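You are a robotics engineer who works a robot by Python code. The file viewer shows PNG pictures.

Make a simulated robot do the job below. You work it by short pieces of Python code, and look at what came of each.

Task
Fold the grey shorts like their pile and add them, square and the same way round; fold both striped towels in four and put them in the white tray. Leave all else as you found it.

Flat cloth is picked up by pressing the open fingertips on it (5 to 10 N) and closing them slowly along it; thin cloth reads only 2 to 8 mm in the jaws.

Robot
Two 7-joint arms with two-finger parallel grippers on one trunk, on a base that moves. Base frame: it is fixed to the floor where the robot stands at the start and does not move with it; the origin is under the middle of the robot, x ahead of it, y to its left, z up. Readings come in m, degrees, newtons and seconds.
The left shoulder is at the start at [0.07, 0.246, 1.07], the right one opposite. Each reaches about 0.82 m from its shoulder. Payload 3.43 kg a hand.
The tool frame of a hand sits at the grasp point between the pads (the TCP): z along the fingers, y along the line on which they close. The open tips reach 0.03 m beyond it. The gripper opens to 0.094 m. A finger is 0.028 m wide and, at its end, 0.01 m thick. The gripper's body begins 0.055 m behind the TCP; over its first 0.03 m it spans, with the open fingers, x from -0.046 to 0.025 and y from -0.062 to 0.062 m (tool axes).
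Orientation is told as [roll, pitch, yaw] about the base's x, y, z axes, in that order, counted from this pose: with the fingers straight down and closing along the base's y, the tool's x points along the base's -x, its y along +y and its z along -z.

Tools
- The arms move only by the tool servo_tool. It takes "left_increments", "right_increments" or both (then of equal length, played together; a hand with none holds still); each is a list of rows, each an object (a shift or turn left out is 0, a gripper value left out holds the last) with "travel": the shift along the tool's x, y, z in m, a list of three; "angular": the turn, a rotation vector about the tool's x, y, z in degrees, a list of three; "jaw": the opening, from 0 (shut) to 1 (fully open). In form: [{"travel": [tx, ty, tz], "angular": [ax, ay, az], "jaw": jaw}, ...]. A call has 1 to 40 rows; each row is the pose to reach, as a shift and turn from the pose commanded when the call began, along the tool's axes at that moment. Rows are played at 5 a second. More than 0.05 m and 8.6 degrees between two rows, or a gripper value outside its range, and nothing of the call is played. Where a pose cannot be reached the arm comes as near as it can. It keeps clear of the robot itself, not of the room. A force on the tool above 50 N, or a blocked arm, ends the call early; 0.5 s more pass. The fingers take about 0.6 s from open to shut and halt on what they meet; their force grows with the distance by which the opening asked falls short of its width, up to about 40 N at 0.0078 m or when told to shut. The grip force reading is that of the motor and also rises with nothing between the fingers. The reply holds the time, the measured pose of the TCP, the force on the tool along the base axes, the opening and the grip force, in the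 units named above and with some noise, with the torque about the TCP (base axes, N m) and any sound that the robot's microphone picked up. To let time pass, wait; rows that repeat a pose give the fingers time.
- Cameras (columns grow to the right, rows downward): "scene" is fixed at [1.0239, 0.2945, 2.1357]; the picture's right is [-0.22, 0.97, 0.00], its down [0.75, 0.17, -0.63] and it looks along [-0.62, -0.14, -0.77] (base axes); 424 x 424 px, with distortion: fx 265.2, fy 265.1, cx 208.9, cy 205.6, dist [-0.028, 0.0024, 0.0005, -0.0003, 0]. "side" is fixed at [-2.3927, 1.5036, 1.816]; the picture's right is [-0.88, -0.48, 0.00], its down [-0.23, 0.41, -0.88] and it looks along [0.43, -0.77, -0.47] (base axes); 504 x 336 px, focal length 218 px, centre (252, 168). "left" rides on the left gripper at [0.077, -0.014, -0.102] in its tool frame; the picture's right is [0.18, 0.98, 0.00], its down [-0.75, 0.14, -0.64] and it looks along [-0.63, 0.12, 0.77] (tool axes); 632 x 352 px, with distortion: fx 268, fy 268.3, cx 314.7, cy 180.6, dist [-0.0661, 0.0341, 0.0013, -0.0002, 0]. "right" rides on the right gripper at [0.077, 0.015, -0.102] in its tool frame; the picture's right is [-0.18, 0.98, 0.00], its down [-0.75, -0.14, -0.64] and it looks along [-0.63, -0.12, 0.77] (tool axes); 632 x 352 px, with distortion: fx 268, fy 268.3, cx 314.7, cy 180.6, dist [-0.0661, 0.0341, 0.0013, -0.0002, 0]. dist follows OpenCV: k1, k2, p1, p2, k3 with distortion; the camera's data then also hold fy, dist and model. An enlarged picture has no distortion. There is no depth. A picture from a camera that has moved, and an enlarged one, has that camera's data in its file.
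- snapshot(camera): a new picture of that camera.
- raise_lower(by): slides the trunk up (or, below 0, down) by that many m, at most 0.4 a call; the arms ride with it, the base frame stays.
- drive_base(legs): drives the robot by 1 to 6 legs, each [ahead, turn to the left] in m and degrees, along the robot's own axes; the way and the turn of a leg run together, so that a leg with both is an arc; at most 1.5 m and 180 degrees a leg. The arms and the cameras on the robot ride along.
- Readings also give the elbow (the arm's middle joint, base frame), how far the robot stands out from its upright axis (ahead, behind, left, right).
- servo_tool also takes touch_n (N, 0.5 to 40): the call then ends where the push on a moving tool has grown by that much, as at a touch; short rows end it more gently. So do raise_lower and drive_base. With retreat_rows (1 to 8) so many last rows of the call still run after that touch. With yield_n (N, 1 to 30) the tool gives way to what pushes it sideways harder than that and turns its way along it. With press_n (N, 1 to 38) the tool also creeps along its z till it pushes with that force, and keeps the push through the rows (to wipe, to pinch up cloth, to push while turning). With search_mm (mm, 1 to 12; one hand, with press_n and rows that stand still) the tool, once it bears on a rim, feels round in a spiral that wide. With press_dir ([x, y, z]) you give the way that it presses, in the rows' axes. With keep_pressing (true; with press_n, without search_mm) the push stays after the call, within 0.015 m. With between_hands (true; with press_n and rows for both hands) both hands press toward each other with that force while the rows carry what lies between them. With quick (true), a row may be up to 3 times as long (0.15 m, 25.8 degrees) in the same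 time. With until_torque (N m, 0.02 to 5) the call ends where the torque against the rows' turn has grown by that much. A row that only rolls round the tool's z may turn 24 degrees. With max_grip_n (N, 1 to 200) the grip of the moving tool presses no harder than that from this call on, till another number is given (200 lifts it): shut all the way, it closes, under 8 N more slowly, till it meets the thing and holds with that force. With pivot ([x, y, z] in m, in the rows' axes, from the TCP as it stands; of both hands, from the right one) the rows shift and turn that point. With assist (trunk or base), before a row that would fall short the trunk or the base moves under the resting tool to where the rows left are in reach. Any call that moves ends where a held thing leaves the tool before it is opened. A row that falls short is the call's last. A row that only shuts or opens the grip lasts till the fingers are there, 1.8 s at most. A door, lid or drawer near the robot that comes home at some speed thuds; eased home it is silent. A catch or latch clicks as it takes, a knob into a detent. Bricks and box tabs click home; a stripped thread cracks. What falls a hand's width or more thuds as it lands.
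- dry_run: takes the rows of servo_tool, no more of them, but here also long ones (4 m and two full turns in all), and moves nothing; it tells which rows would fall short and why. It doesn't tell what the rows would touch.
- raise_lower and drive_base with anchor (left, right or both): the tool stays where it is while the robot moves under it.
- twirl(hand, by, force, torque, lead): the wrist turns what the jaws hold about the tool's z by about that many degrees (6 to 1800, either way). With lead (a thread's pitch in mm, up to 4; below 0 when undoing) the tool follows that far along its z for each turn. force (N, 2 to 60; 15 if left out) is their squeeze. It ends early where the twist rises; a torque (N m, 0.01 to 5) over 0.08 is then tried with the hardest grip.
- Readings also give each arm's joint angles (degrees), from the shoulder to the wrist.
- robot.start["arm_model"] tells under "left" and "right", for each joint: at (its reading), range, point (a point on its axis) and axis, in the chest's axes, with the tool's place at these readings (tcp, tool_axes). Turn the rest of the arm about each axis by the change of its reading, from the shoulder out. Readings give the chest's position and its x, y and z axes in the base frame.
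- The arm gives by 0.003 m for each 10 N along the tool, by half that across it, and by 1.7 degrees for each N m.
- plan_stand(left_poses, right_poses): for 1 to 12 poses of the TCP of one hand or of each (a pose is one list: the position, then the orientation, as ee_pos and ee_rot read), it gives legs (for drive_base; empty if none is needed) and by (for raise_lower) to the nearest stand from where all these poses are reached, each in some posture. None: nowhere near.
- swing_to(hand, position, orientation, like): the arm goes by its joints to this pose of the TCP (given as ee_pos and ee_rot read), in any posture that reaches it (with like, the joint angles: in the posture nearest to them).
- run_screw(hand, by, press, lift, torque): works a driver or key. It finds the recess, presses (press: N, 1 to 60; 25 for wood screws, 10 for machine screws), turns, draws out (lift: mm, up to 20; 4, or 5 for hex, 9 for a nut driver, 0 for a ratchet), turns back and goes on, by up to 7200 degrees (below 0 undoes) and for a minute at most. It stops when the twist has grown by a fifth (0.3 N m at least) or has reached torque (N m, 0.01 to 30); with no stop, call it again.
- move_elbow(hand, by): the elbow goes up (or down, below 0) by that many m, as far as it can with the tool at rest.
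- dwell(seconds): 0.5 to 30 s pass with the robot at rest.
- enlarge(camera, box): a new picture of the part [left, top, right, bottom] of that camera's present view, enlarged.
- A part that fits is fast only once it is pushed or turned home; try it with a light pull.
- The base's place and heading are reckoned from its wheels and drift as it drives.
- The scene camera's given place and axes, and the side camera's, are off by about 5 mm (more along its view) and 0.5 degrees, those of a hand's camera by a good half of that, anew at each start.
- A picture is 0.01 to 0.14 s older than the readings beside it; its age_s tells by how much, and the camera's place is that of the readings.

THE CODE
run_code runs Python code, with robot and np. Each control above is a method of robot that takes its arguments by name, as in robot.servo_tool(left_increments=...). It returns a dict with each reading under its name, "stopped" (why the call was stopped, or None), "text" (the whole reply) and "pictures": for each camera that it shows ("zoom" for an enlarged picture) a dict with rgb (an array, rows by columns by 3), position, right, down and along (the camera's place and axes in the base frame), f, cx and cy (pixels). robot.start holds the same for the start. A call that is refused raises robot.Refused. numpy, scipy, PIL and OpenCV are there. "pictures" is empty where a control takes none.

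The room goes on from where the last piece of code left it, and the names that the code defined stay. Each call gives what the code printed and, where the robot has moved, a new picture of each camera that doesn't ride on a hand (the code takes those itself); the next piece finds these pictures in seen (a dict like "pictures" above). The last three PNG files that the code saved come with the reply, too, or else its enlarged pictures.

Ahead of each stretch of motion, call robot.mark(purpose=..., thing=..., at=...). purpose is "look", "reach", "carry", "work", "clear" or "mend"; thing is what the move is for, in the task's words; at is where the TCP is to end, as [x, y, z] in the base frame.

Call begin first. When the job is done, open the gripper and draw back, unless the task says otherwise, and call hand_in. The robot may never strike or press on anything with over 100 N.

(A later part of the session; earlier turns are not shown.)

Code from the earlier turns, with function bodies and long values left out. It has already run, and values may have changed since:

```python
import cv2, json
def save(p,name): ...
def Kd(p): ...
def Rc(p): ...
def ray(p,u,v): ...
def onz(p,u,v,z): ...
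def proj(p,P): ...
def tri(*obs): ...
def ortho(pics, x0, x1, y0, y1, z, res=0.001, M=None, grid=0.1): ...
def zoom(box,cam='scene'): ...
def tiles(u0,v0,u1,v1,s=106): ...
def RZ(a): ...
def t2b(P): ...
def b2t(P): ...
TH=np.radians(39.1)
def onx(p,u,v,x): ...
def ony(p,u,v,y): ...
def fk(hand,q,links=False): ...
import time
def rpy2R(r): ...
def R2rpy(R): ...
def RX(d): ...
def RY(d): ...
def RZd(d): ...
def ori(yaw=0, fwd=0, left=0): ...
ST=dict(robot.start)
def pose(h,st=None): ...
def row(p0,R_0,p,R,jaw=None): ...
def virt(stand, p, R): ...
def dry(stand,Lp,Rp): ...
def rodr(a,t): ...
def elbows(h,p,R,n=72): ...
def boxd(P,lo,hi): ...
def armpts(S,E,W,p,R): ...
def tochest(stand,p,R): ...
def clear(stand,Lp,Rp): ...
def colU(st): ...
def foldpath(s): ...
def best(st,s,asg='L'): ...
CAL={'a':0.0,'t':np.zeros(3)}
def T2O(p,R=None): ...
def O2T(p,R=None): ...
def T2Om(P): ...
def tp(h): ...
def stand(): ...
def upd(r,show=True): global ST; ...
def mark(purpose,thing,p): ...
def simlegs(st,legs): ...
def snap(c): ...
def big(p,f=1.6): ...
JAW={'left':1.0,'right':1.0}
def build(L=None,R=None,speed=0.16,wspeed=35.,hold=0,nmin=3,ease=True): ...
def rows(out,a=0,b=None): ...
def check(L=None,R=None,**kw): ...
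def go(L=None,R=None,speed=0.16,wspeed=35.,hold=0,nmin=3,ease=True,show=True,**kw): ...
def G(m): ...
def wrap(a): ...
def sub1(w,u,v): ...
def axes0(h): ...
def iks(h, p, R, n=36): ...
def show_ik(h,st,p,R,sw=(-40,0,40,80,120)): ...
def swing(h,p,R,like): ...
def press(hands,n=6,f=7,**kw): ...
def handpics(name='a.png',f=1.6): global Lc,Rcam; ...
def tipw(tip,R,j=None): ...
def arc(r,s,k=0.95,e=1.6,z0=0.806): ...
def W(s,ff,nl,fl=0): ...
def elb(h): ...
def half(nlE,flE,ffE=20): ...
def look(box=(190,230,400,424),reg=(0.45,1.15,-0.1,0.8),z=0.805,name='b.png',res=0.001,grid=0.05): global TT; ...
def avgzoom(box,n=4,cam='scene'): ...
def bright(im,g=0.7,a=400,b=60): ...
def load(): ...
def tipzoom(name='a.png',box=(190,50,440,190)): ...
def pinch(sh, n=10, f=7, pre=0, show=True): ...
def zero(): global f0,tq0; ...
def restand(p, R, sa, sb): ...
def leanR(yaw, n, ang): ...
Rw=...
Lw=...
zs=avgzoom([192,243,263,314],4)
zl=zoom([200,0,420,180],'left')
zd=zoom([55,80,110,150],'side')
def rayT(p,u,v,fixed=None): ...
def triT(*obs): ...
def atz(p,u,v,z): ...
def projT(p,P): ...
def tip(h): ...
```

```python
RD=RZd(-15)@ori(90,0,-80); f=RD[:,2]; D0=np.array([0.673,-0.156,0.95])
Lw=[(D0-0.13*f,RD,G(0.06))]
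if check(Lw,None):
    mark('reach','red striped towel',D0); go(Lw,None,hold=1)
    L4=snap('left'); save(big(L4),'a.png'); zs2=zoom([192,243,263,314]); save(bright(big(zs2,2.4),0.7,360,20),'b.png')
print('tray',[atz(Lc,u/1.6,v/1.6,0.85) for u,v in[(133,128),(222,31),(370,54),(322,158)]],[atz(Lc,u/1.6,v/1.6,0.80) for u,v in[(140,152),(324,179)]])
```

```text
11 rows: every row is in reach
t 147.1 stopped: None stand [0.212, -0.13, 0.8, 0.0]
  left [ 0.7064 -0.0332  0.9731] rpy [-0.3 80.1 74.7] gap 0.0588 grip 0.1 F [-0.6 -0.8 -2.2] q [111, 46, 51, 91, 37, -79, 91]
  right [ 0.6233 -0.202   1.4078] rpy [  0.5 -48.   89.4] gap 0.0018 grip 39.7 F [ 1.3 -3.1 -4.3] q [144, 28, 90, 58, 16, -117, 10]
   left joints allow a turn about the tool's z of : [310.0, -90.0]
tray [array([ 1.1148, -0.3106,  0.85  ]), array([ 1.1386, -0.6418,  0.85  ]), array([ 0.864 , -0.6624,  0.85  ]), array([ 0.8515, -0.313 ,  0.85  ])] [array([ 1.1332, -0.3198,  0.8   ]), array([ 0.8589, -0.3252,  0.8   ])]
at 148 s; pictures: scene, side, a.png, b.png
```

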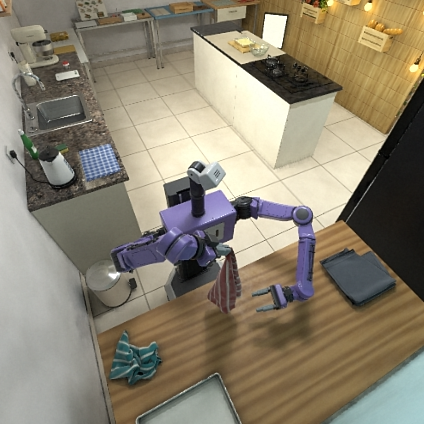

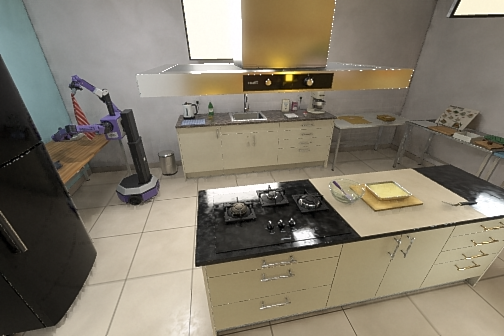

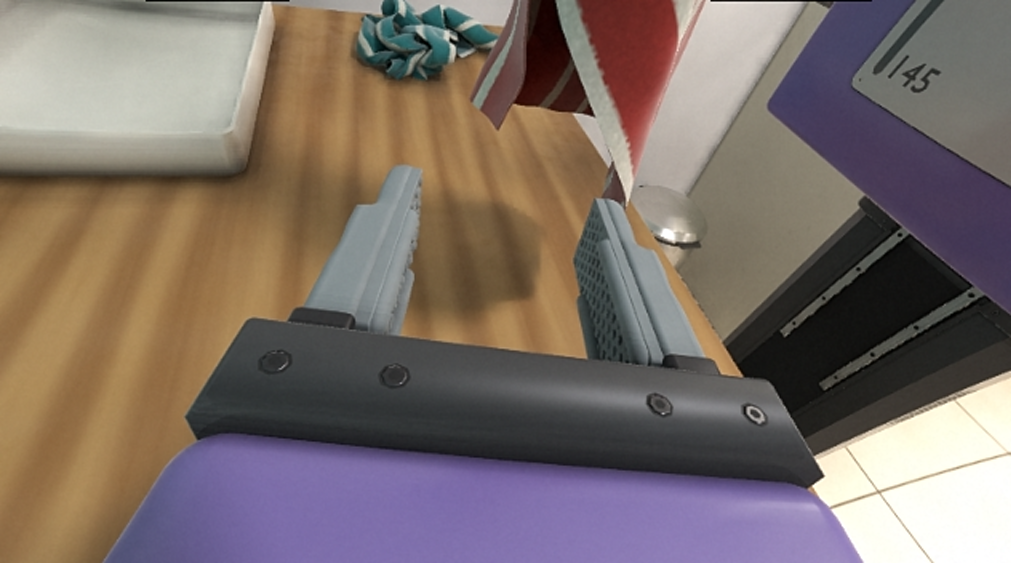

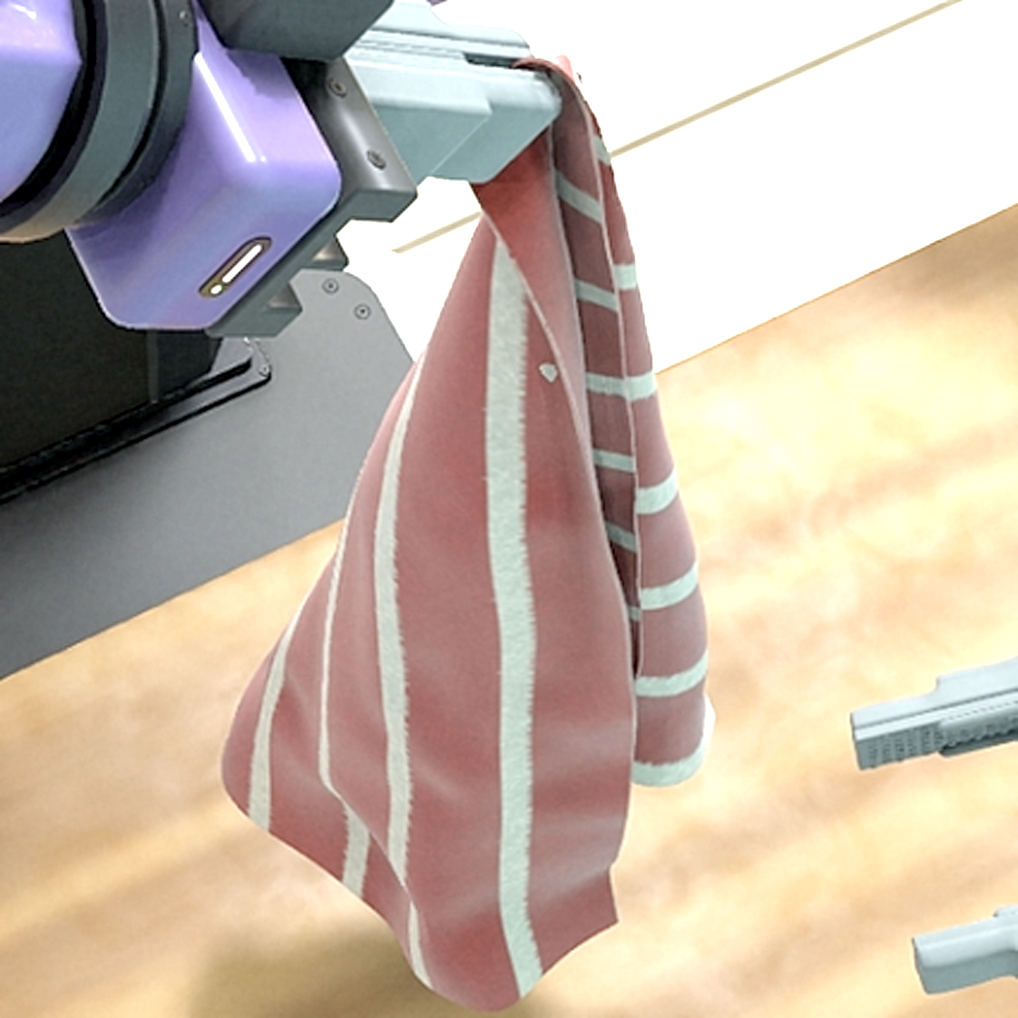

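```python
ims=[]
for i in range(3):
    time.sleep(1.0)
    zl=zoom([240,0,440,130],'left'); zs=zoom([192,250,263,321]); ims.append(np.hstack([zl['rgb'],cv2.resize(zs['rgb'],(352,352))]))
save(np.vstack(ims),'a.png'); save(bright(big(zs,2.4),0.7,360,20),'b.png'); save(big(zl,1.8),'c.png')
```

```text
Traceback (most recent call last):
  File "code54", line 5, in <module>
    zl=zoom([240,0,440,130],'left'); zs=zoom([192,250,263,321]); ims.append(np.hstack([zl['rgb'],cv2.resize(zs['rgb'],(352,352))]))
                                                                            ~~~~~~~~~^^^^^^^^^^^^^^^^^^^^^^^^^^^^^^^^^^^^^^^^^^^^^
ValueError: all the input array dimensions except for the concatenation axis must match exactly, but along dimension 0, the array at index 0 has size 351 and the array at index 1 has size 352
at 148 s; pictures: 251_zoom.png, 252_zoom.png
```

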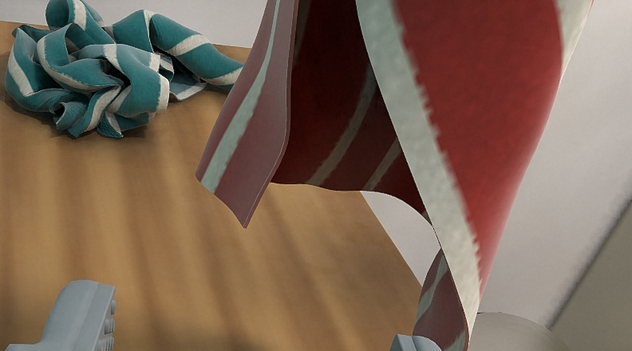

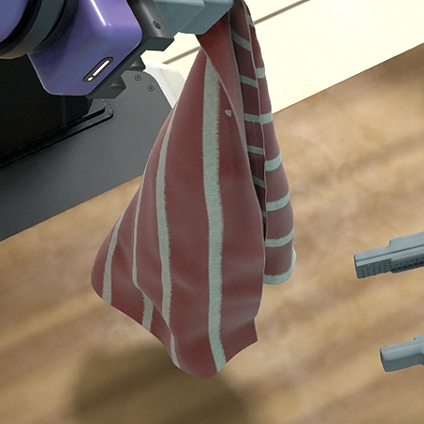

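```python
D,e=triT((zl,247,227),(zs,257,341)); print('D',D,e,np.linalg.norm(D-tip('right')))
E1,e=triT((zl,208,188),(zs,219,369)); print('stripe end',E1,e)
E2,e=triT((zl,288,145),(zs,255,318)); print('edge kink',E2,e)
for z in(0.98,1.02,1.06): print(z, atz(zs,263,260,z), projT(zl,atz(zs,263,260,z)))
```

```text
D [ 0.6787 -0.1411  0.9546] [0.0009 0.0009] 0.4383328276135204
stripe end [ 0.6831 -0.175   0.9485] [0.0003 0.0003]
edge kink [ 0.6711 -0.1405  0.981 ] [0.0003 0.0003]
0.98 [ 0.6362 -0.1135  0.98  ] [[431.0165 205.5077]]
1.02 [ 0.6481 -0.1241  1.02  ] [[433.784   20.5104]]
1.06 [ 0.66   -0.1346  1.06  ] [[ 437.6621 -238.7242]]
at 148 s; pictures: none, as the robot has not moved
```

```python
RD=RZd(-8)@ori(90,0,-82)
Lw=[tipw((0.690,-0.11,0.977),RD,G(0.05)),tipw((0.679,-0.178,0.970),RD,G(0.046))]
if check(Lw,None,speed=0.09):
    go(Lw,None,speed=0.09)
    L4=snap('left'); save(big(L4),'a.png'); zs=zoom([192,250,263,321]); save(bright(big(zs,2),0.7,360,20),'b.png')
```

```text
9 rows: every row is in reach
t 149.9 stopped: None stand [0.212, -0.13, 0.8, 0.0]
  left [ 0.6833 -0.1482  0.9746] rpy [-0.4 82.1 81.7] gap 0.0468 grip 0.0 F [-0.3 -1.  -2. ] q [109, 38, 56, 102, 39, -50, 76]
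  right [ 0.6233 -0.2023  1.4077] rpy [  0.5 -48.1  89.4] gap 0.0018 grip 40.4 F [ 0.8 -3.  -4.3] q [144, 28, 90, 58, 16, -117, 10]
   left joints allow a turn about the tool's z of : [320.0, -110.0]
at 150 s; pictures: scene, side, a.png, b.png
```

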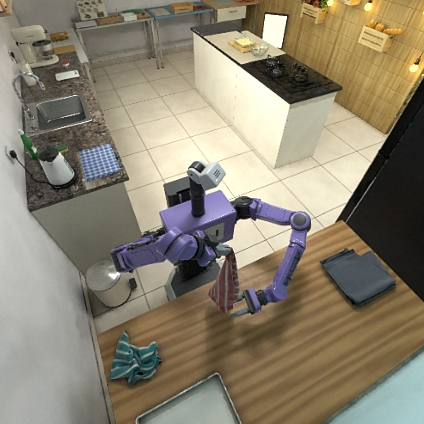

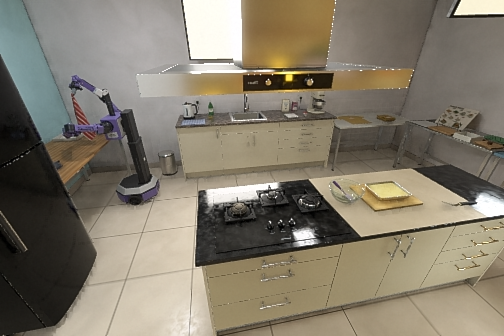

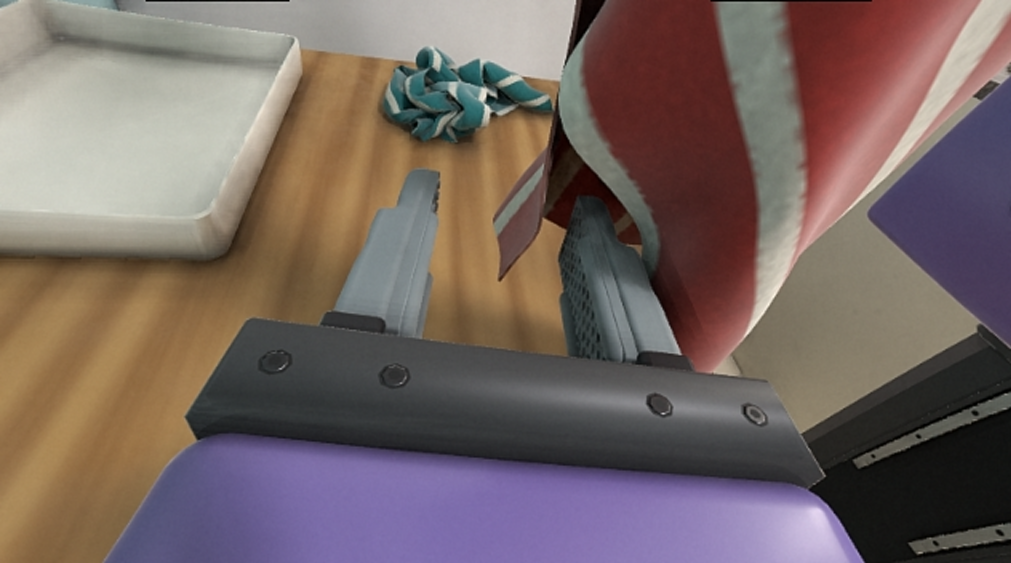

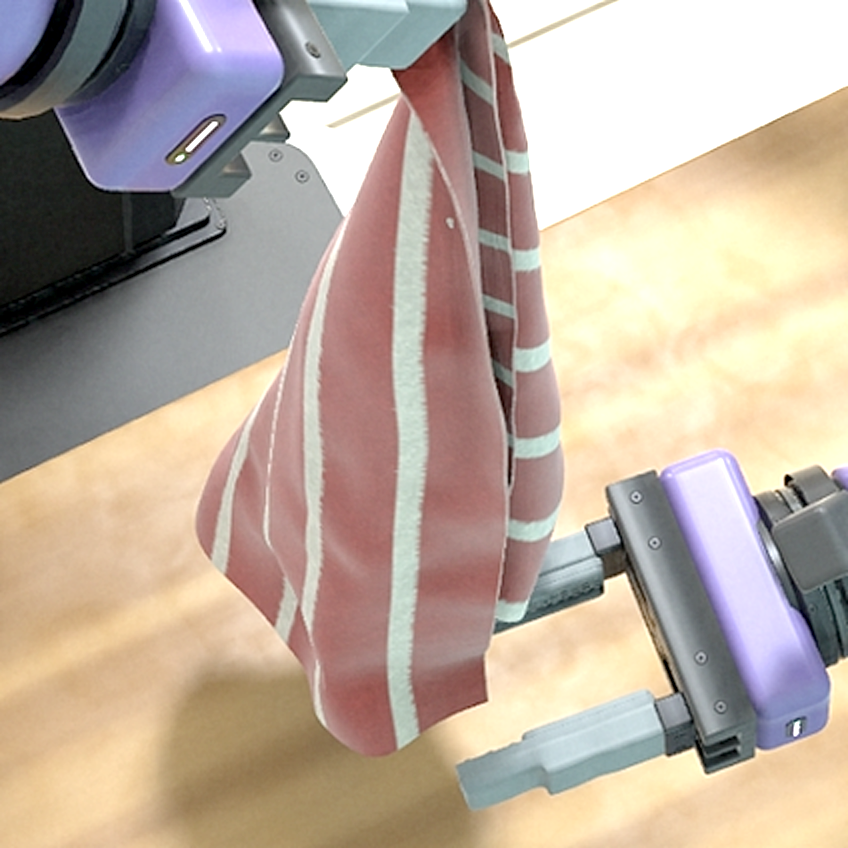

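```python
D,e=triT((L4,500/1.6,280/1.6),(zs,487/2,702/2)); p,R=tp('left'); loc=R.T@(D-p); print(D,e,'tool',loc)
def jaw(hs,j,n=3):
    r=upd(robot.servo_tool(**{h+'_increments':[{'jaw':float(JAW[h]+(j-JAW[h])*(i+1)/n)} for i in range(n)] for h in hs}))
    for h in hs: JAW[h]=j
if loc[2]<0.016 and -0.03<loc[0]<-0.003:
    jaw(['left'],0); save(big(snap('left')),'a.png')
```

```text
[ 0.6823 -0.1555  0.9624] [0.0012 0.0012] tool [-0.0111  0.      0.009 ]
t 152.4 stopped: None stand [0.212, -0.13, 0.8, 0.0]
  left [ 0.6834 -0.1479  0.9743] rpy [-0.  82.2 82.1] gap 0.002 grip 40.2 F [-1.2 -1.1 -1.9] q [109, 38, 56, 102, 39, -50, 76]
  right [ 0.6232 -0.2019  1.4078] rpy [  0.5 -48.   89.4] gap 0.0018 grip 40.5 F [ 0.8 -2.8 -4.8] q [144, 28, 90, 58, 16, -117, 10]
   left_mean force : [0.05, -1.46, -1.92]
   right_mean force : [2.5, -1.98, -4.53]
   left joints allow a turn about the tool's z of : [320.0, -110.0]
at 152 s; pictures: scene, side, a.png
```

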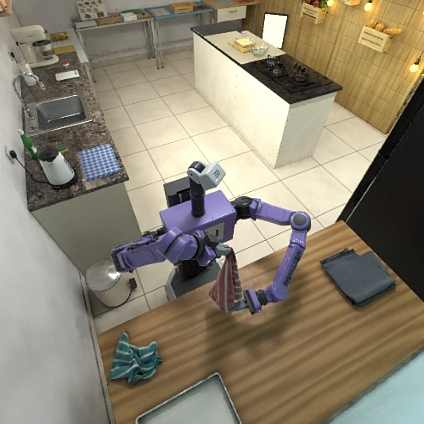

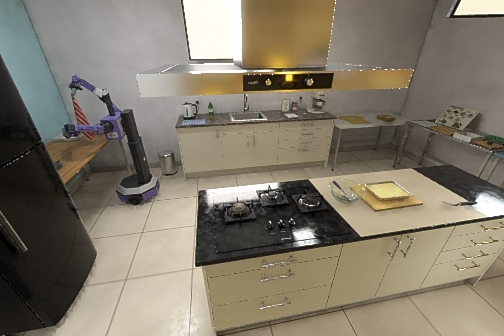

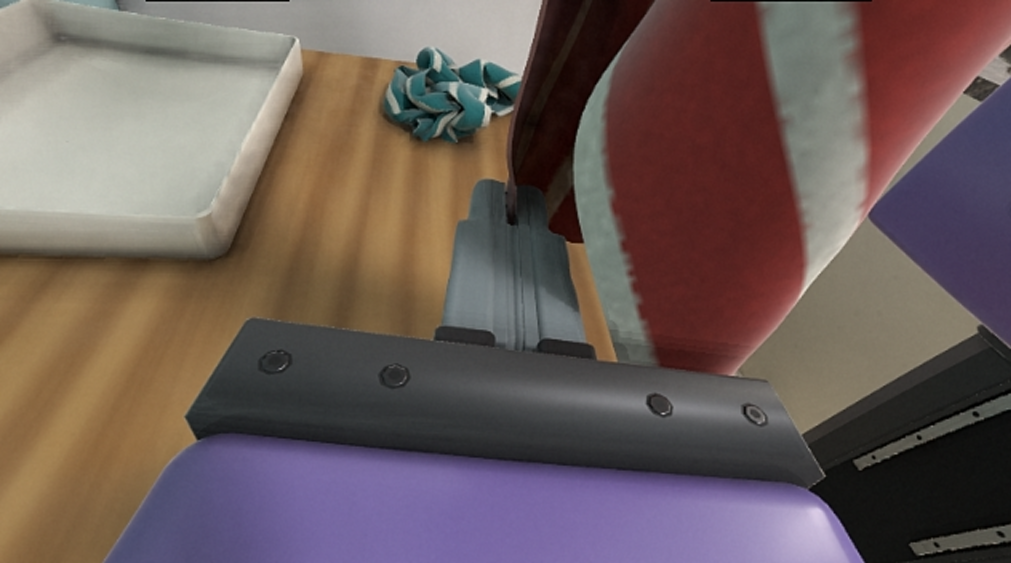

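```python
Lw=[];Rw=[]
for a,half_,yaw,rl,ll in [(0.17,0.20,115,46,-76),(0.4,0.19,160,42,-60),(0.7,0.195,215,36,-38),(1.0,0.208,262,30,-18)]:
    th=np.radians(90*a); c=np.array([0.65,-0.18,1.18])*(1-a)+np.array([0.58,-0.09,1.19])*a
    d=np.array([0.03*(1-a)+0.04*np.sin(np.pi*a),half_*np.sin(th),-half_*np.cos(th)])
    Lw.append(tipw(c+d,ori(90,0,ll))); Rw.append(tipw(c-d,ori(yaw,0,rl)))
if check(Lw,Rw,speed=0.18,wspeed=38):
    mark('work','red striped towel',Lw[-1][0]); go(Lw,Rw,speed=0.18,wspeed=38); handpics(); save(big(zoom([150,180,320,350]),2),'b.png')
```

```text
25 rows: left hand would fall short: row 24, 25 (row 24: joint 1, 7 at its end (1 is at the shoulder); short by 0.009 m and 1.0 degrees; another posture of the arm reaches the last pose; with assist the robot looks for a place from which the rows are in reach)
at 155 s; pictures: scene, side
```

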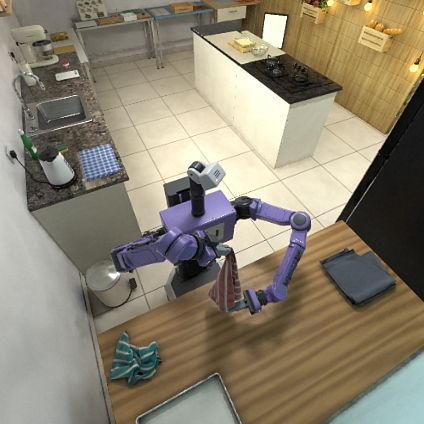

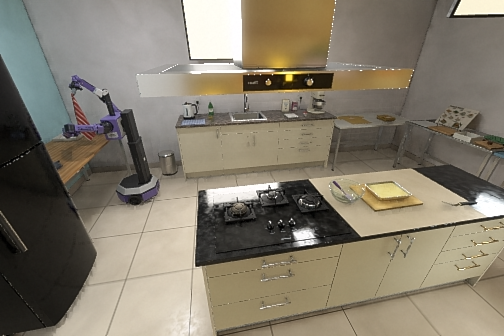

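```python
def qs(h,w,st=None,sws=(40,70,100)):
    s={int(round(ph)):np.round(q).astype(int).tolist() for q,E,ph in iks(h,*tochest(st or stand(),w[0],w[1]),n=36) if q[5]<0 and q[0]>0}
    return [s.get(k) for k in sws]
for u,z,f in[(0.6,1.17,0),(0.6,1.17,15),(0.78,0.9,0),(0.78,0.9,-10),(0.58,0.82,0),(0.58,0.82,30)]:
    print(u,z,f,'L',qs('left',tipw((u,0.12,z),ori(70,f,-20))),'\n          R',qs('right',tipw((u,-0.3,z),ori(262,f,25))))
```

```text
0.6 1.17 0 L [None, None, None] 
          R [None, None, [122, 59, 104, 103, 0, -128, -153]]
0.6 1.17 15 L [None, None, [142, 71, 86, 110, -10, -124, 166]] 
          R [None, None, [124, 65, 106, 114, -16, -117, -156]]
0.78 0.9 0 L [[134, 33, 25, 83, -3, -72, 97], [116, 49, 58, 83, -28, -86, 118], [83, 52, 105, 83, -43, -109, 135]] 
          R [[134, 30, 28, 87, 0, -65, 127], [115, 46, 60, 87, -28, -79, 149], [82, 49, 105, 87, -45, -101, 167]]
0.78 0.9 -10 L [[126, 29, 29, 70, 6, -90, 102], [110, 42, 62, 70, -17, -103, 120], [85, 44, 103, 70, -32, -123, 138]] 
          R [[126, 27, 31, 74, 8, -83, 130], [110, 40, 63, 74, -16, -94, 150], [84, 42, 103, 74, -33, -113, 168]]
0.58 0.82 0 L [[161, 44, -3, 131, -27, -41, 96], [159, 72, 8, 131, -51, -65, 124], None] 
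          R [[154, 40, 7, 134, -26, -32, 128], [140, 68, 27, 134, -55, -56, 160], None]
0.58 0.82 30 L [None, None, None] 
          R [None, None, None]
at 155 s; pictures: none, as the robot has not moved
```

```python
Lw=[];Rw=[]
for a,half_,yaw,rl,ll,ly,fw in [(0.17,0.20,110,46,-76,88,0),(0.4,0.19,145,42,-60,85,5),(0.7,0.195,188,36,-40,80,12),(1.0,0.208,225,28,-20,75,18)]:
    th=np.radians(90*a); c=np.array([0.65,-0.18,1.18])*(1-a)+np.array([0.79,-0.06,1.17])*a
    d=np.array([0.03*(1-a)+0.04*np.sin(np.pi*a),half_*np.sin(th),-half_*np.cos(th)])
    Lw.append(tipw(c+d,ori(ly,fw,ll))); Rw.append(tipw(c-d,ori(yaw,fw,rl)))
path=[(0.75,1.08,18),(0.66,0.98,14),(0.58,0.90,8),(0.62,0.93,0),(0.70,0.89,-8),(0.76,0.82,-12)]
Lx=[tipw((u,0.148,z),ori(75,f,-20)) for u,z,f in path]; Rx=[tipw((u,-0.268,z),ori(220,f,25)) for u,z,f in path]
check(Lw+Lx,Rw+Rx)
if check(Lw,Rw,speed=0.18,wspeed=38):
    mark('work','red striped towel',Lw[-1][0]); go(Lw,Rw,speed=0.18,wspeed=38); handpics(); save(big(zoom([150,220,330,400]),2),'b.png')
```

```text
41 rows: every row is in reach
21 rows: every row is in reach
t 159.5 stopped: None stand [0.212, -0.13, 0.8, -0.0]
  left [0.7809 0.1569 1.1979] rpy [-22.4  14.7  75.2] gap 0.002 grip 39.9 F [ 1.4 -0.8 -0.5] q [159, 31, 25, 71, 7, -92, 114]
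  right [ 0.7813 -0.2811  1.1954] rpy [  -9.3   32.  -142.2] gap 0.0018 grip 39.4 F [ 0.2 -2.  -1.8] q [101, 37, 124, 79, -41, -122, -130]
   left joints allow a turn about the tool's z of : [350.0, -80.0]
   right joints allow a turn about the tool's z of : [360.0, -50.0]
at 160 s; pictures: scene, side, a.png, b.png
```

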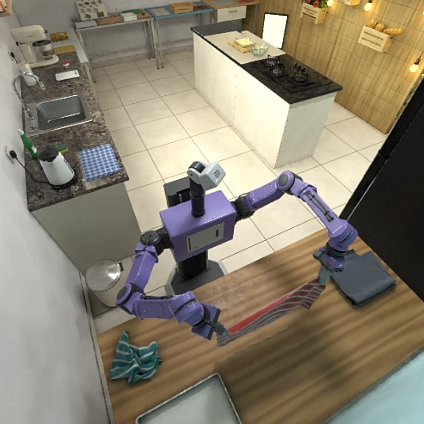

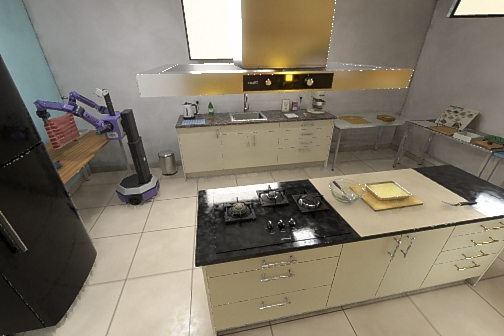

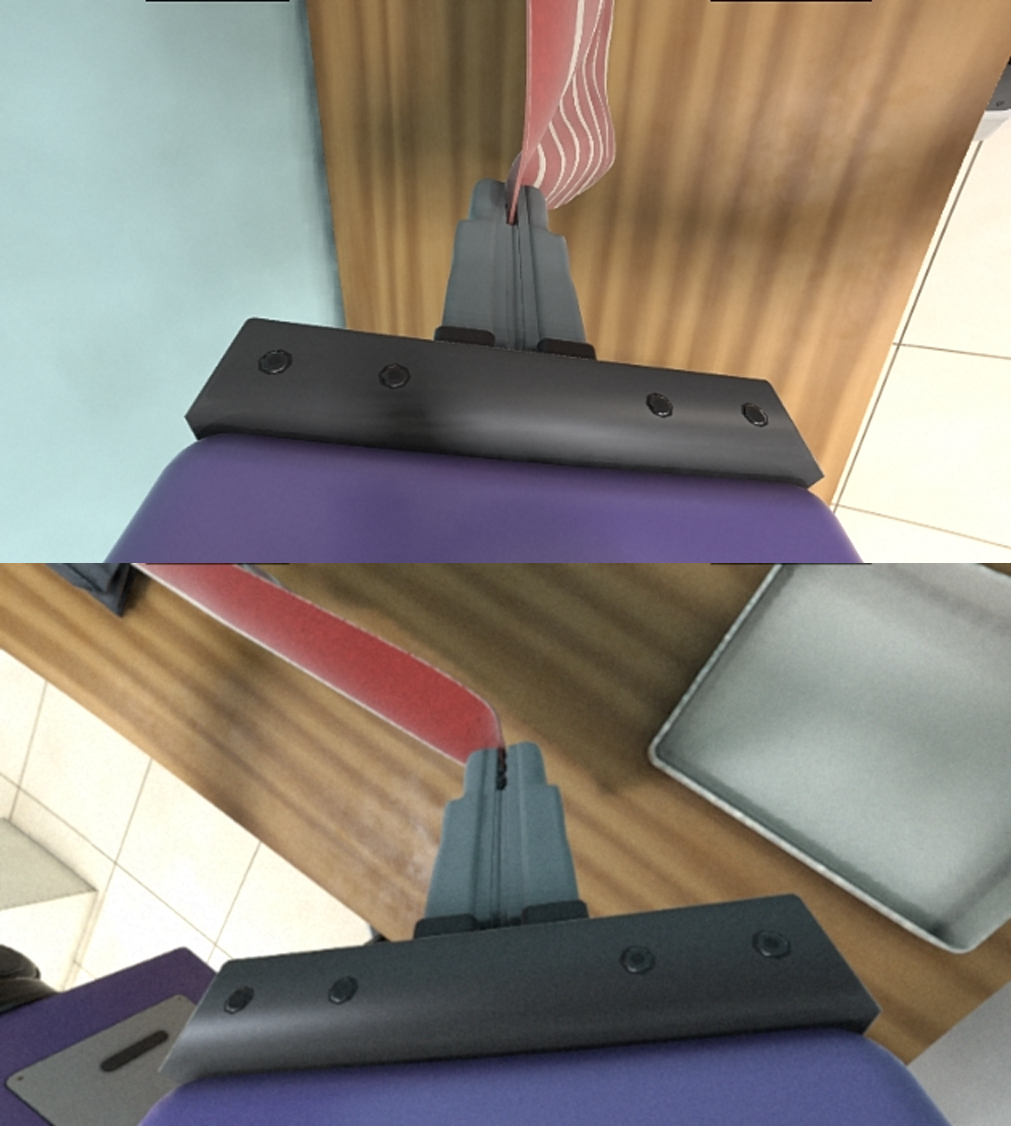

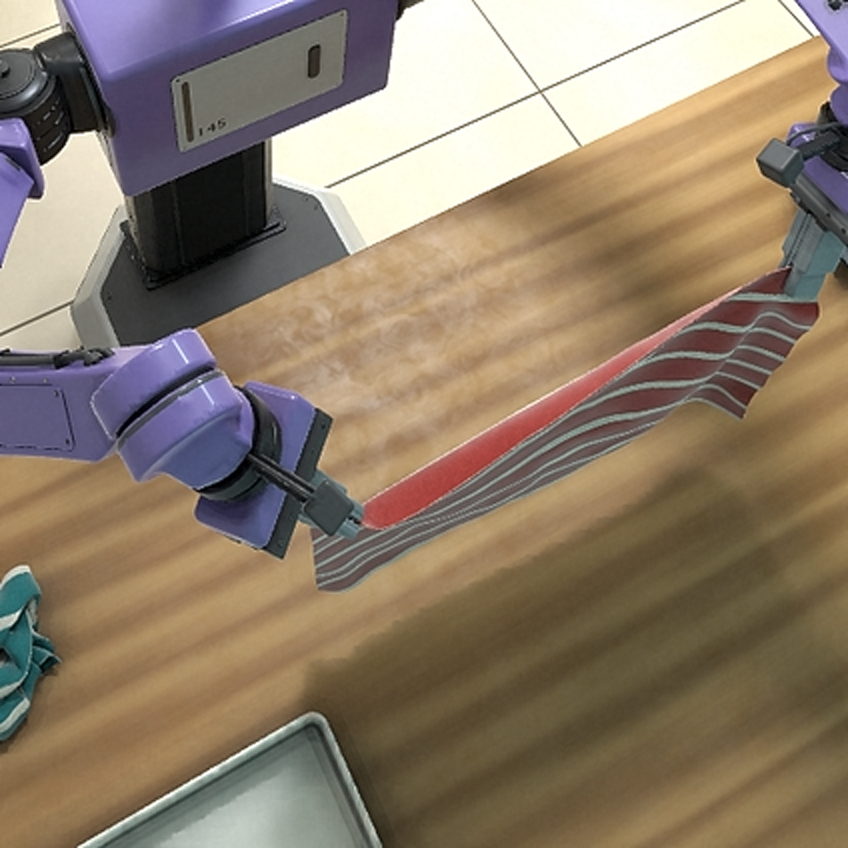

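```python
path=[(0.79,1.115,18),(0.72,1.02,16),(0.64,0.955,12),(0.565,0.92,6)]
Lw=[tipw((u,0.151,z),ori(76,f,-20)) for u,z,f in path]; Rw=[tipw((u,-0.271,z),ori(224,f,26)) for u,z,f in path]
if check(Lw,Rw,speed=0.13):
    mark('work','red striped towel',Lw[-1][0]); go(Lw,Rw,speed=0.13); handpics(); look(box=(150,240,330,400),reg=(0.45,0.95,-0.4,0.3),z=0.802,res=0.0007)
```

```text
16 rows: every row is in reach
t 165.6 stopped: None stand [0.212, -0.13, 0.8, -0.001]
  left [0.5625 0.1617 0.9473] rpy [-11.2  17.8  75.1] gap 0.002 grip 40.1 F [ 1.1 -1.4 -0.3] q [156, 104, 39, 136, -40, -112, 154]
  right [ 0.5612 -0.2852  0.9471] rpy [ -15.7   21.6 -140.1] gap 0.0018 grip 39.9 F [ 0.3 -1.3 -1.5] q [70, 78, 121, 143, -52, -89, -132]
   left joints allow a turn about the tool's z of : [330.0, -20.0]
   right joints allow a turn about the tool's z of : [300.0, -40.0]
at 166 s; pictures: scene, side, a.png, b.png
```

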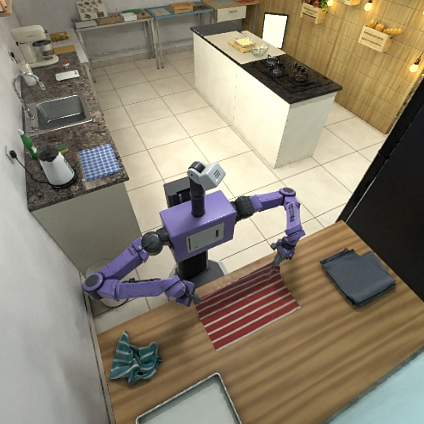

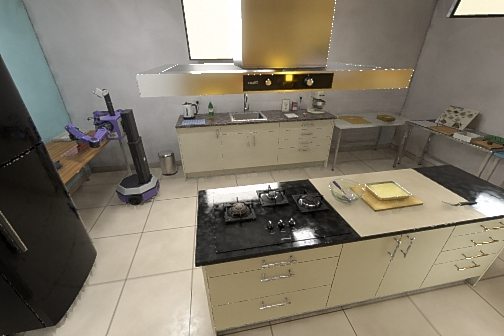

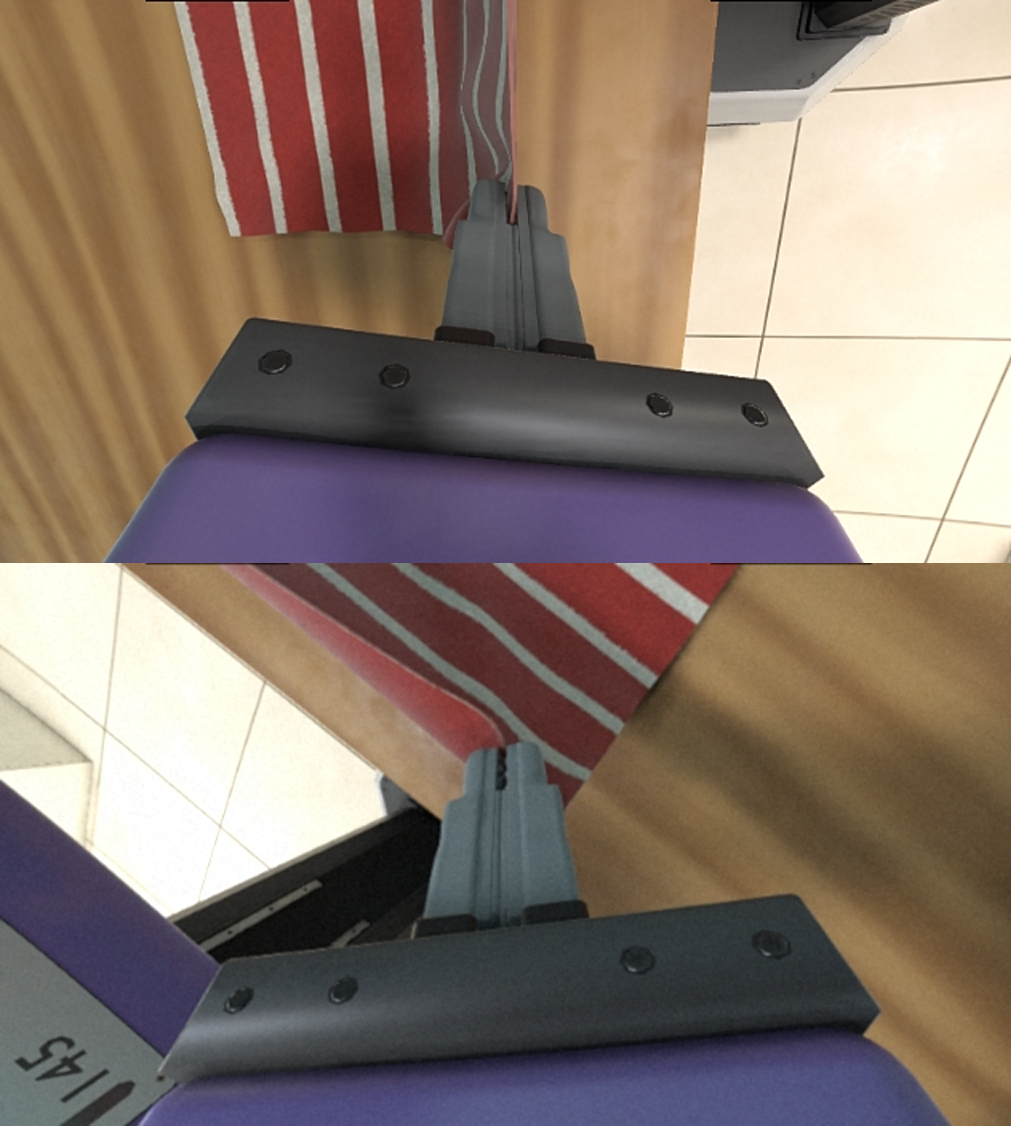

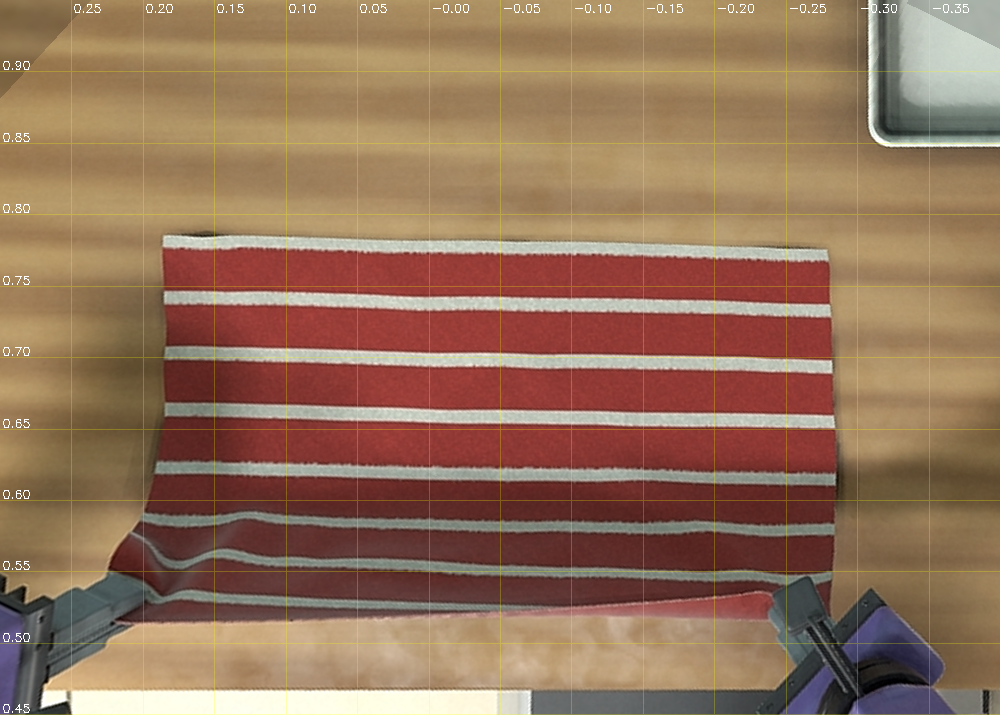

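```python
print('left far corner by hand cam',atz(Lc,230/1.6,236/1.6,0.802))
path=[(0.615,0.93,0,0.3),(0.685,0.90,-8,0.7),(0.735,0.855,-15,1),(0.760,0.822,-20,1)]
Lw=[tipw((u+0.003*a,0.151+0.018*a,z),ori(78,f,-16)) for u,z,f,a in path]; Rw=[tipw((u-0.006*a,-0.271+0.015*a,z),ori(224,f,22)) for u,z,f,a in path]
if check(Lw,Rw,speed=0.1):
    mark('work','red striped towel',Lw[-1][0]); go(Lw,Rw,speed=0.1); handpics(); look(box=(150,240,330,400),reg=(0.5,0.95,-0.4,0.3),z=0.804,res=0.0007)
```

```text
left far corner by hand cam [0.7776 0.185  0.802 ]
15 rows: every row is in reach
t 169.1 stopped: None stand [0.212, -0.13, 0.8, -0.0]
  left [0.7727 0.1764 0.8476] rpy [16.2 19.8 78.1] gap 0.002 grip 40.0 F [ 0.9 -1.5 -0.1] q [107, 36, 45, 60, -7, -104, 116]
  right [ 0.7643 -0.2668  0.8488] rpy [ -29.1    1.8 -132.7] gap 0.0018 grip 40.3 F [ 0.4 -1.7 -3.5] q [73, 32, 109, 70, -37, -120, -148]
   left joints allow a turn about the tool's z of : [340.0, -80.0]
   right joints allow a turn about the tool's z of : [360.0, -50.0]
at 169 s; pictures: scene, side, a.png, b.png
```

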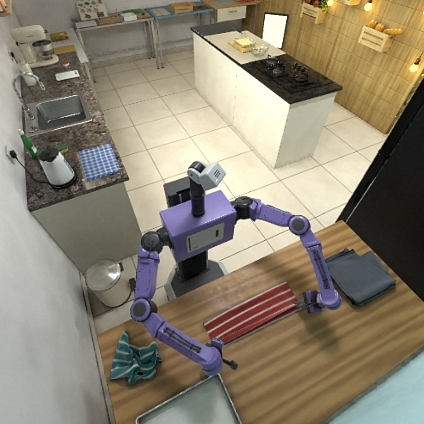

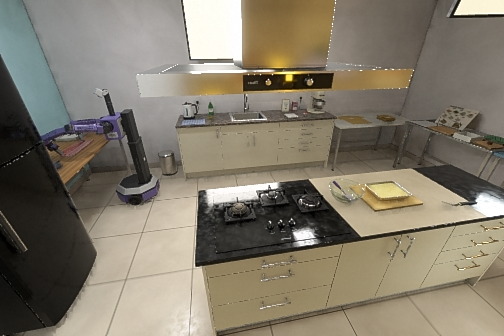

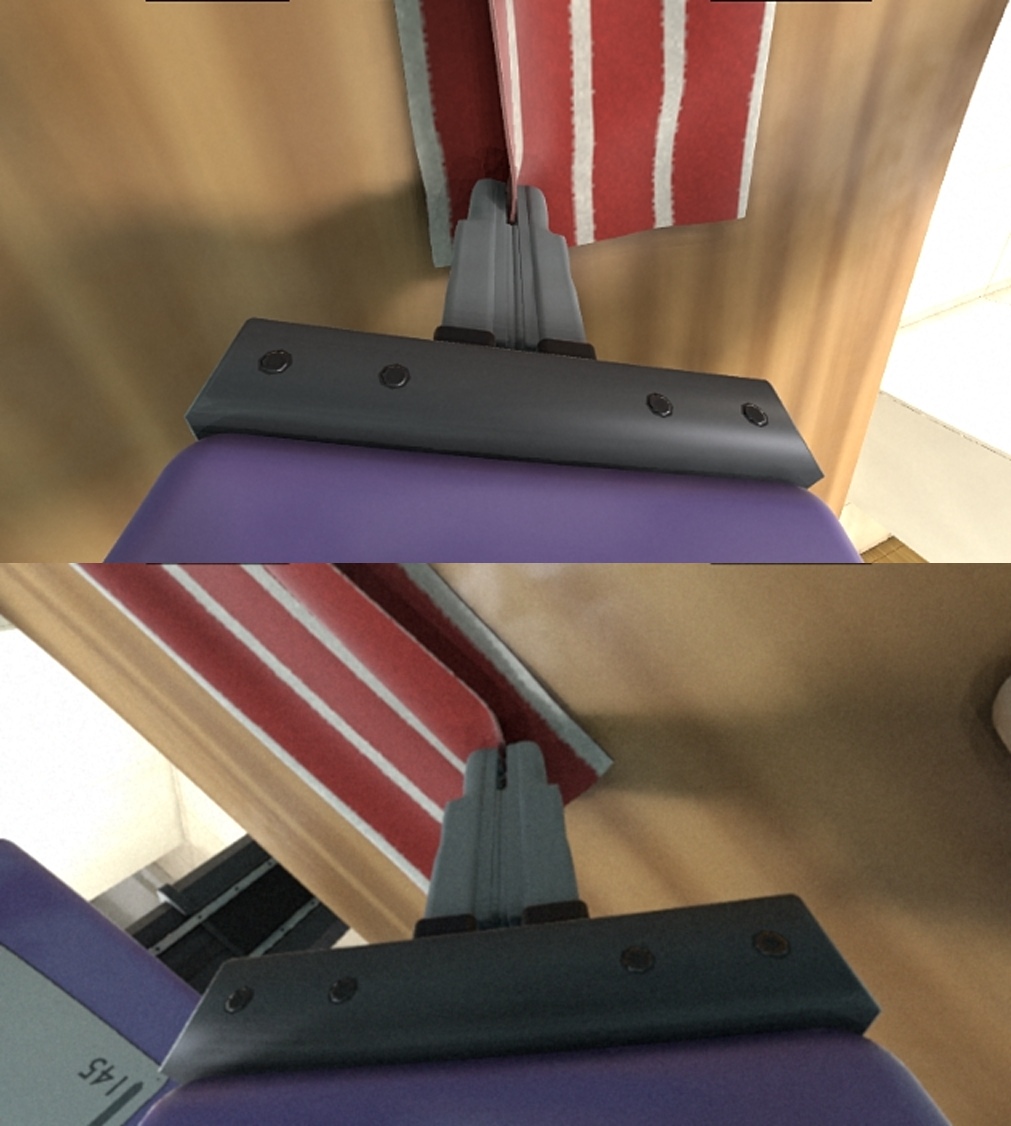

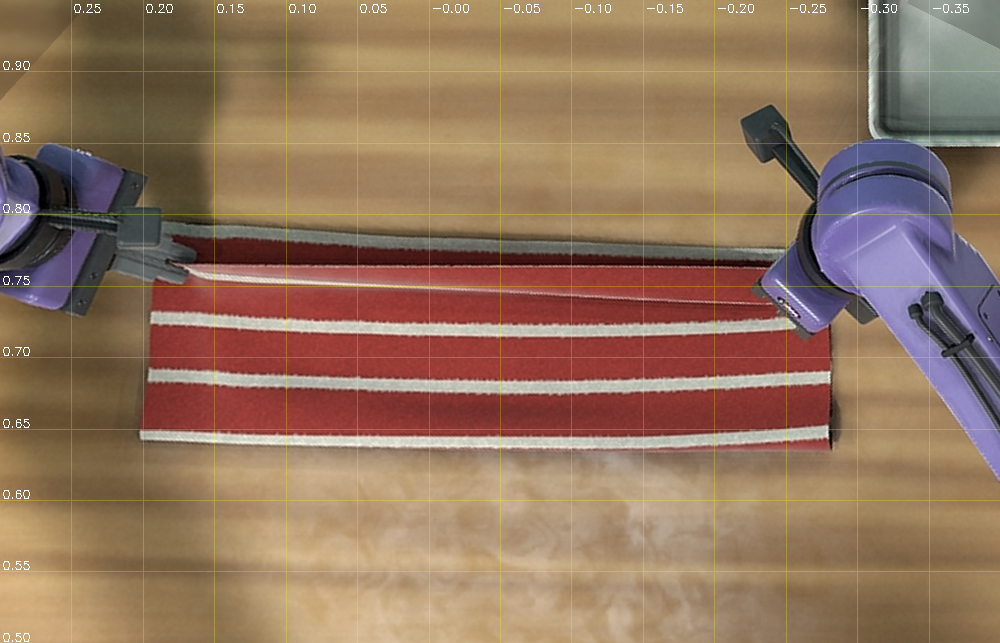

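```python
path=[(0.760,0.812,-20,0),(0.764,0.815,-20,G(0.025)),(0.79,0.822,-14,G(0.035)),(0.80,0.85,-6,G(0.04))]
Lw=[tipw((u+0.004,0.169,z),ori(78,f,-16),j) for u,z,f,j in path]; Rw=[tipw((u-0.009,-0.256-(u-0.76)*0.6,z),ori(224,f,22),j) for u,z,f,j in path]
Lw2=[tipw((0.77,0.185,0.88),ori(40,0,-10),G(0.045)),tipw((0.718,0.18,0.865),ori(0,0,-4),G(0.045))]
Rw2=[tipw((0.75,-0.35,0.915),ori(180,0,12),G(0.045)),tipw((0.68,-0.44,0.94),ori(135,0,5),G(0.045))]
if check(Lw+Lw2,Rw+Rw2):
    mark('clear','red striped towel',Lw[-1][0]); go(Lw,Rw,speed=0.07,show=False)
    mark('reach','red striped towel',[0.718,0.18,0.83]); go(Lw2,Rw2,speed=0.16,wspeed=40); print(O2T(ST['right_elbow']))
    Lc=snap('left'); save(ortho([Lc],0.6,0.86,0.03,0.3,0.804,0.0004,T2Om,0.02),'a.png'); look(box=(150,240,330,400),reg=(0.5,0.95,-0.4,0.3),z=0.804,res=0.0007)
```

```text
19 rows: every row is in reach
t 175.0 stopped: None stand [0.212, -0.13, 0.8, 0.001]
  left [0.718  0.1812 0.895 ] rpy [-3.8  0.1  0.2] gap 0.0449 grip 0.1 F [-0.2  0.3  0. ] q [121, 60, 54, 101, -46, -92, 61]
  right [ 0.6798 -0.4425  0.9694] rpy [ -3.7  -3.3 135.1] gap 0.0448 grip 0.0 F [-0.5 -1.8 -3.1] q [98, 72, 95, 110, -38, -121, -53]
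   left joints allow a turn about the tool's z of : [240.0, -190.0]
   right joints allow a turn about the tool's z of : [230.0, -140.0]
[ 0.4069 -0.6435  1.089 ]
at 175 s; pictures: scene, side, a.png, b.png
```

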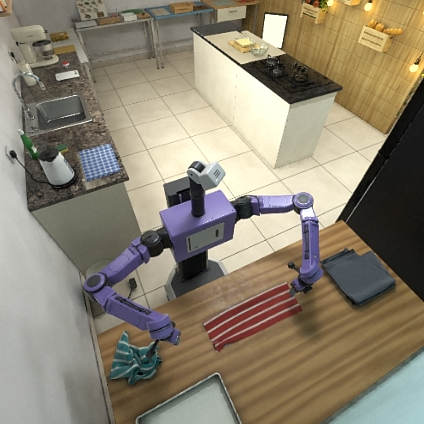

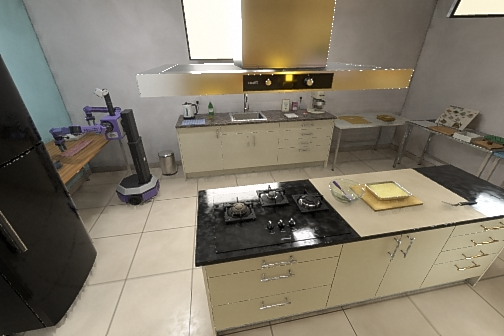

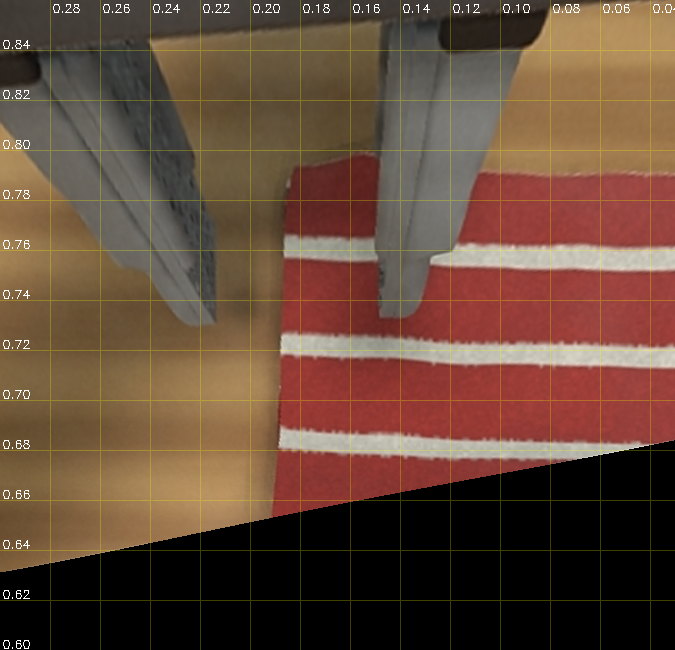

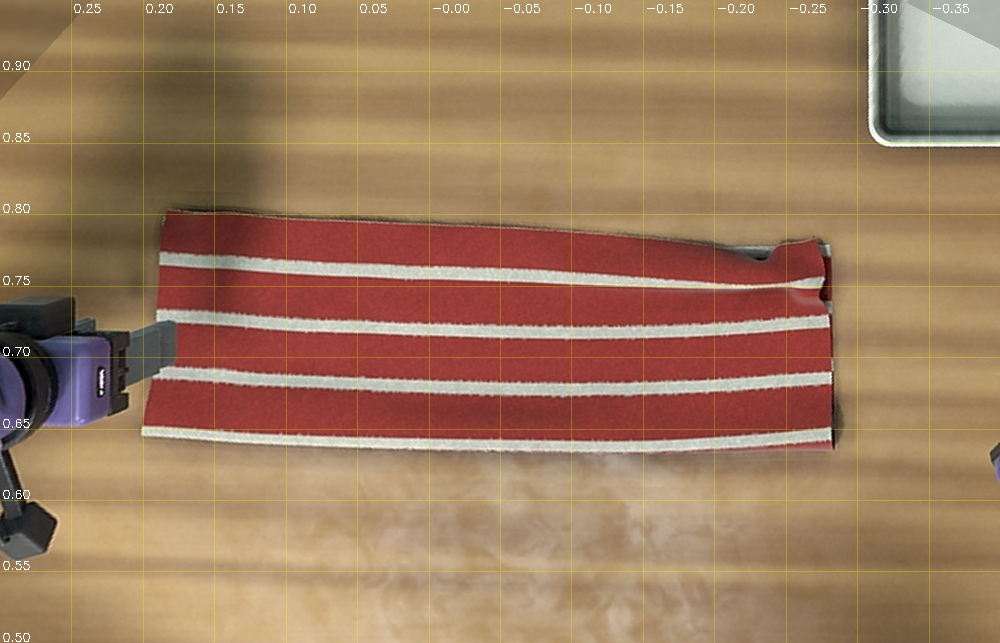

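```python
RP=ori(-4,0,-5); zero()
go([tipw((0.720,0.171,0.807),RP)],None,speed=0.07,show=False)
press(['left'],7,7); load()
mark('work','red striped towel',[0.72,0.155,0.83])
pinch({'left':(0,-0.016,0)},n=9,f=7); load()
save(bright(big(snap('left'),1.6),0.75,330,20),'a.png')
```

```text
t 178.5 stopped: None stand [0.212, -0.13, 0.8, -0.001]
  left [0.7198 0.1737 0.8335] rpy [-4.6 -0.4 -4. ] gap 0.0452 grip 0.8 F [-0.1  2.4  6.6] q [112, 58, 54, 100, -53, -83, 54]
  right [ 0.6791 -0.4424  0.9696] rpy [ -3.6  -3.3 135.2] gap 0.0448 grip 0.2 F [ 0.1 -1.9 -3.2] q [98, 72, 95, 110, -38, -122, -53]
   left_mean force : [-0.95, 1.02, 5.14]
   right_mean force : [1.02, -1.64, -3.26]
   left joints allow a turn about the tool's z of : [230.0, -200.0]
left dF [0.0633 2.1392 6.6   ] dT [ 0.2911  0.0727 -0.01  ] tip [0.7199 0.1712 0.8036]
right dF [ 0.5772 -0.0825 -0.1   ] dT [-0.0058  0.0563  0.01  ] tip [ 0.6792 -0.4398  0.9397]
t 181.7 stopped: None stand [0.212, -0.13, 0.8, -0.001]
  left [0.7196 0.157  0.8326] rpy [-5.1 -0.5 -4.1] gap 0.005 grip 40.0 F [-0.1  2.   6.8] q [112, 57, 54, 100, -53, -81, 55]
  right [ 0.679  -0.4425  0.9697] rpy [ -3.6  -3.3 135.2] gap 0.0448 grip 0.1 F [-0.6 -1.3 -3. ] q [98, 72, 95, 110, -38, -122, -53]
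   left_mean force : [-1.38, 1.4, 6.83]
   right_mean force : [0.69, -1.5, -2.82]
   left joints allow a turn about the tool's z of : [230.0, -200.0]
left dF [0.0293 1.7802 6.8   ] dT [-0.0087  0.0844 -0.06  ] tip [0.7196 0.1543 0.8027]
right dF [-0.1212  0.4851  0.1   ] dT [-0.0766 -0.015   0.01  ] tip [ 0.6791 -0.4399  0.9398]
at 182 s; pictures: scene, side, a.png
```

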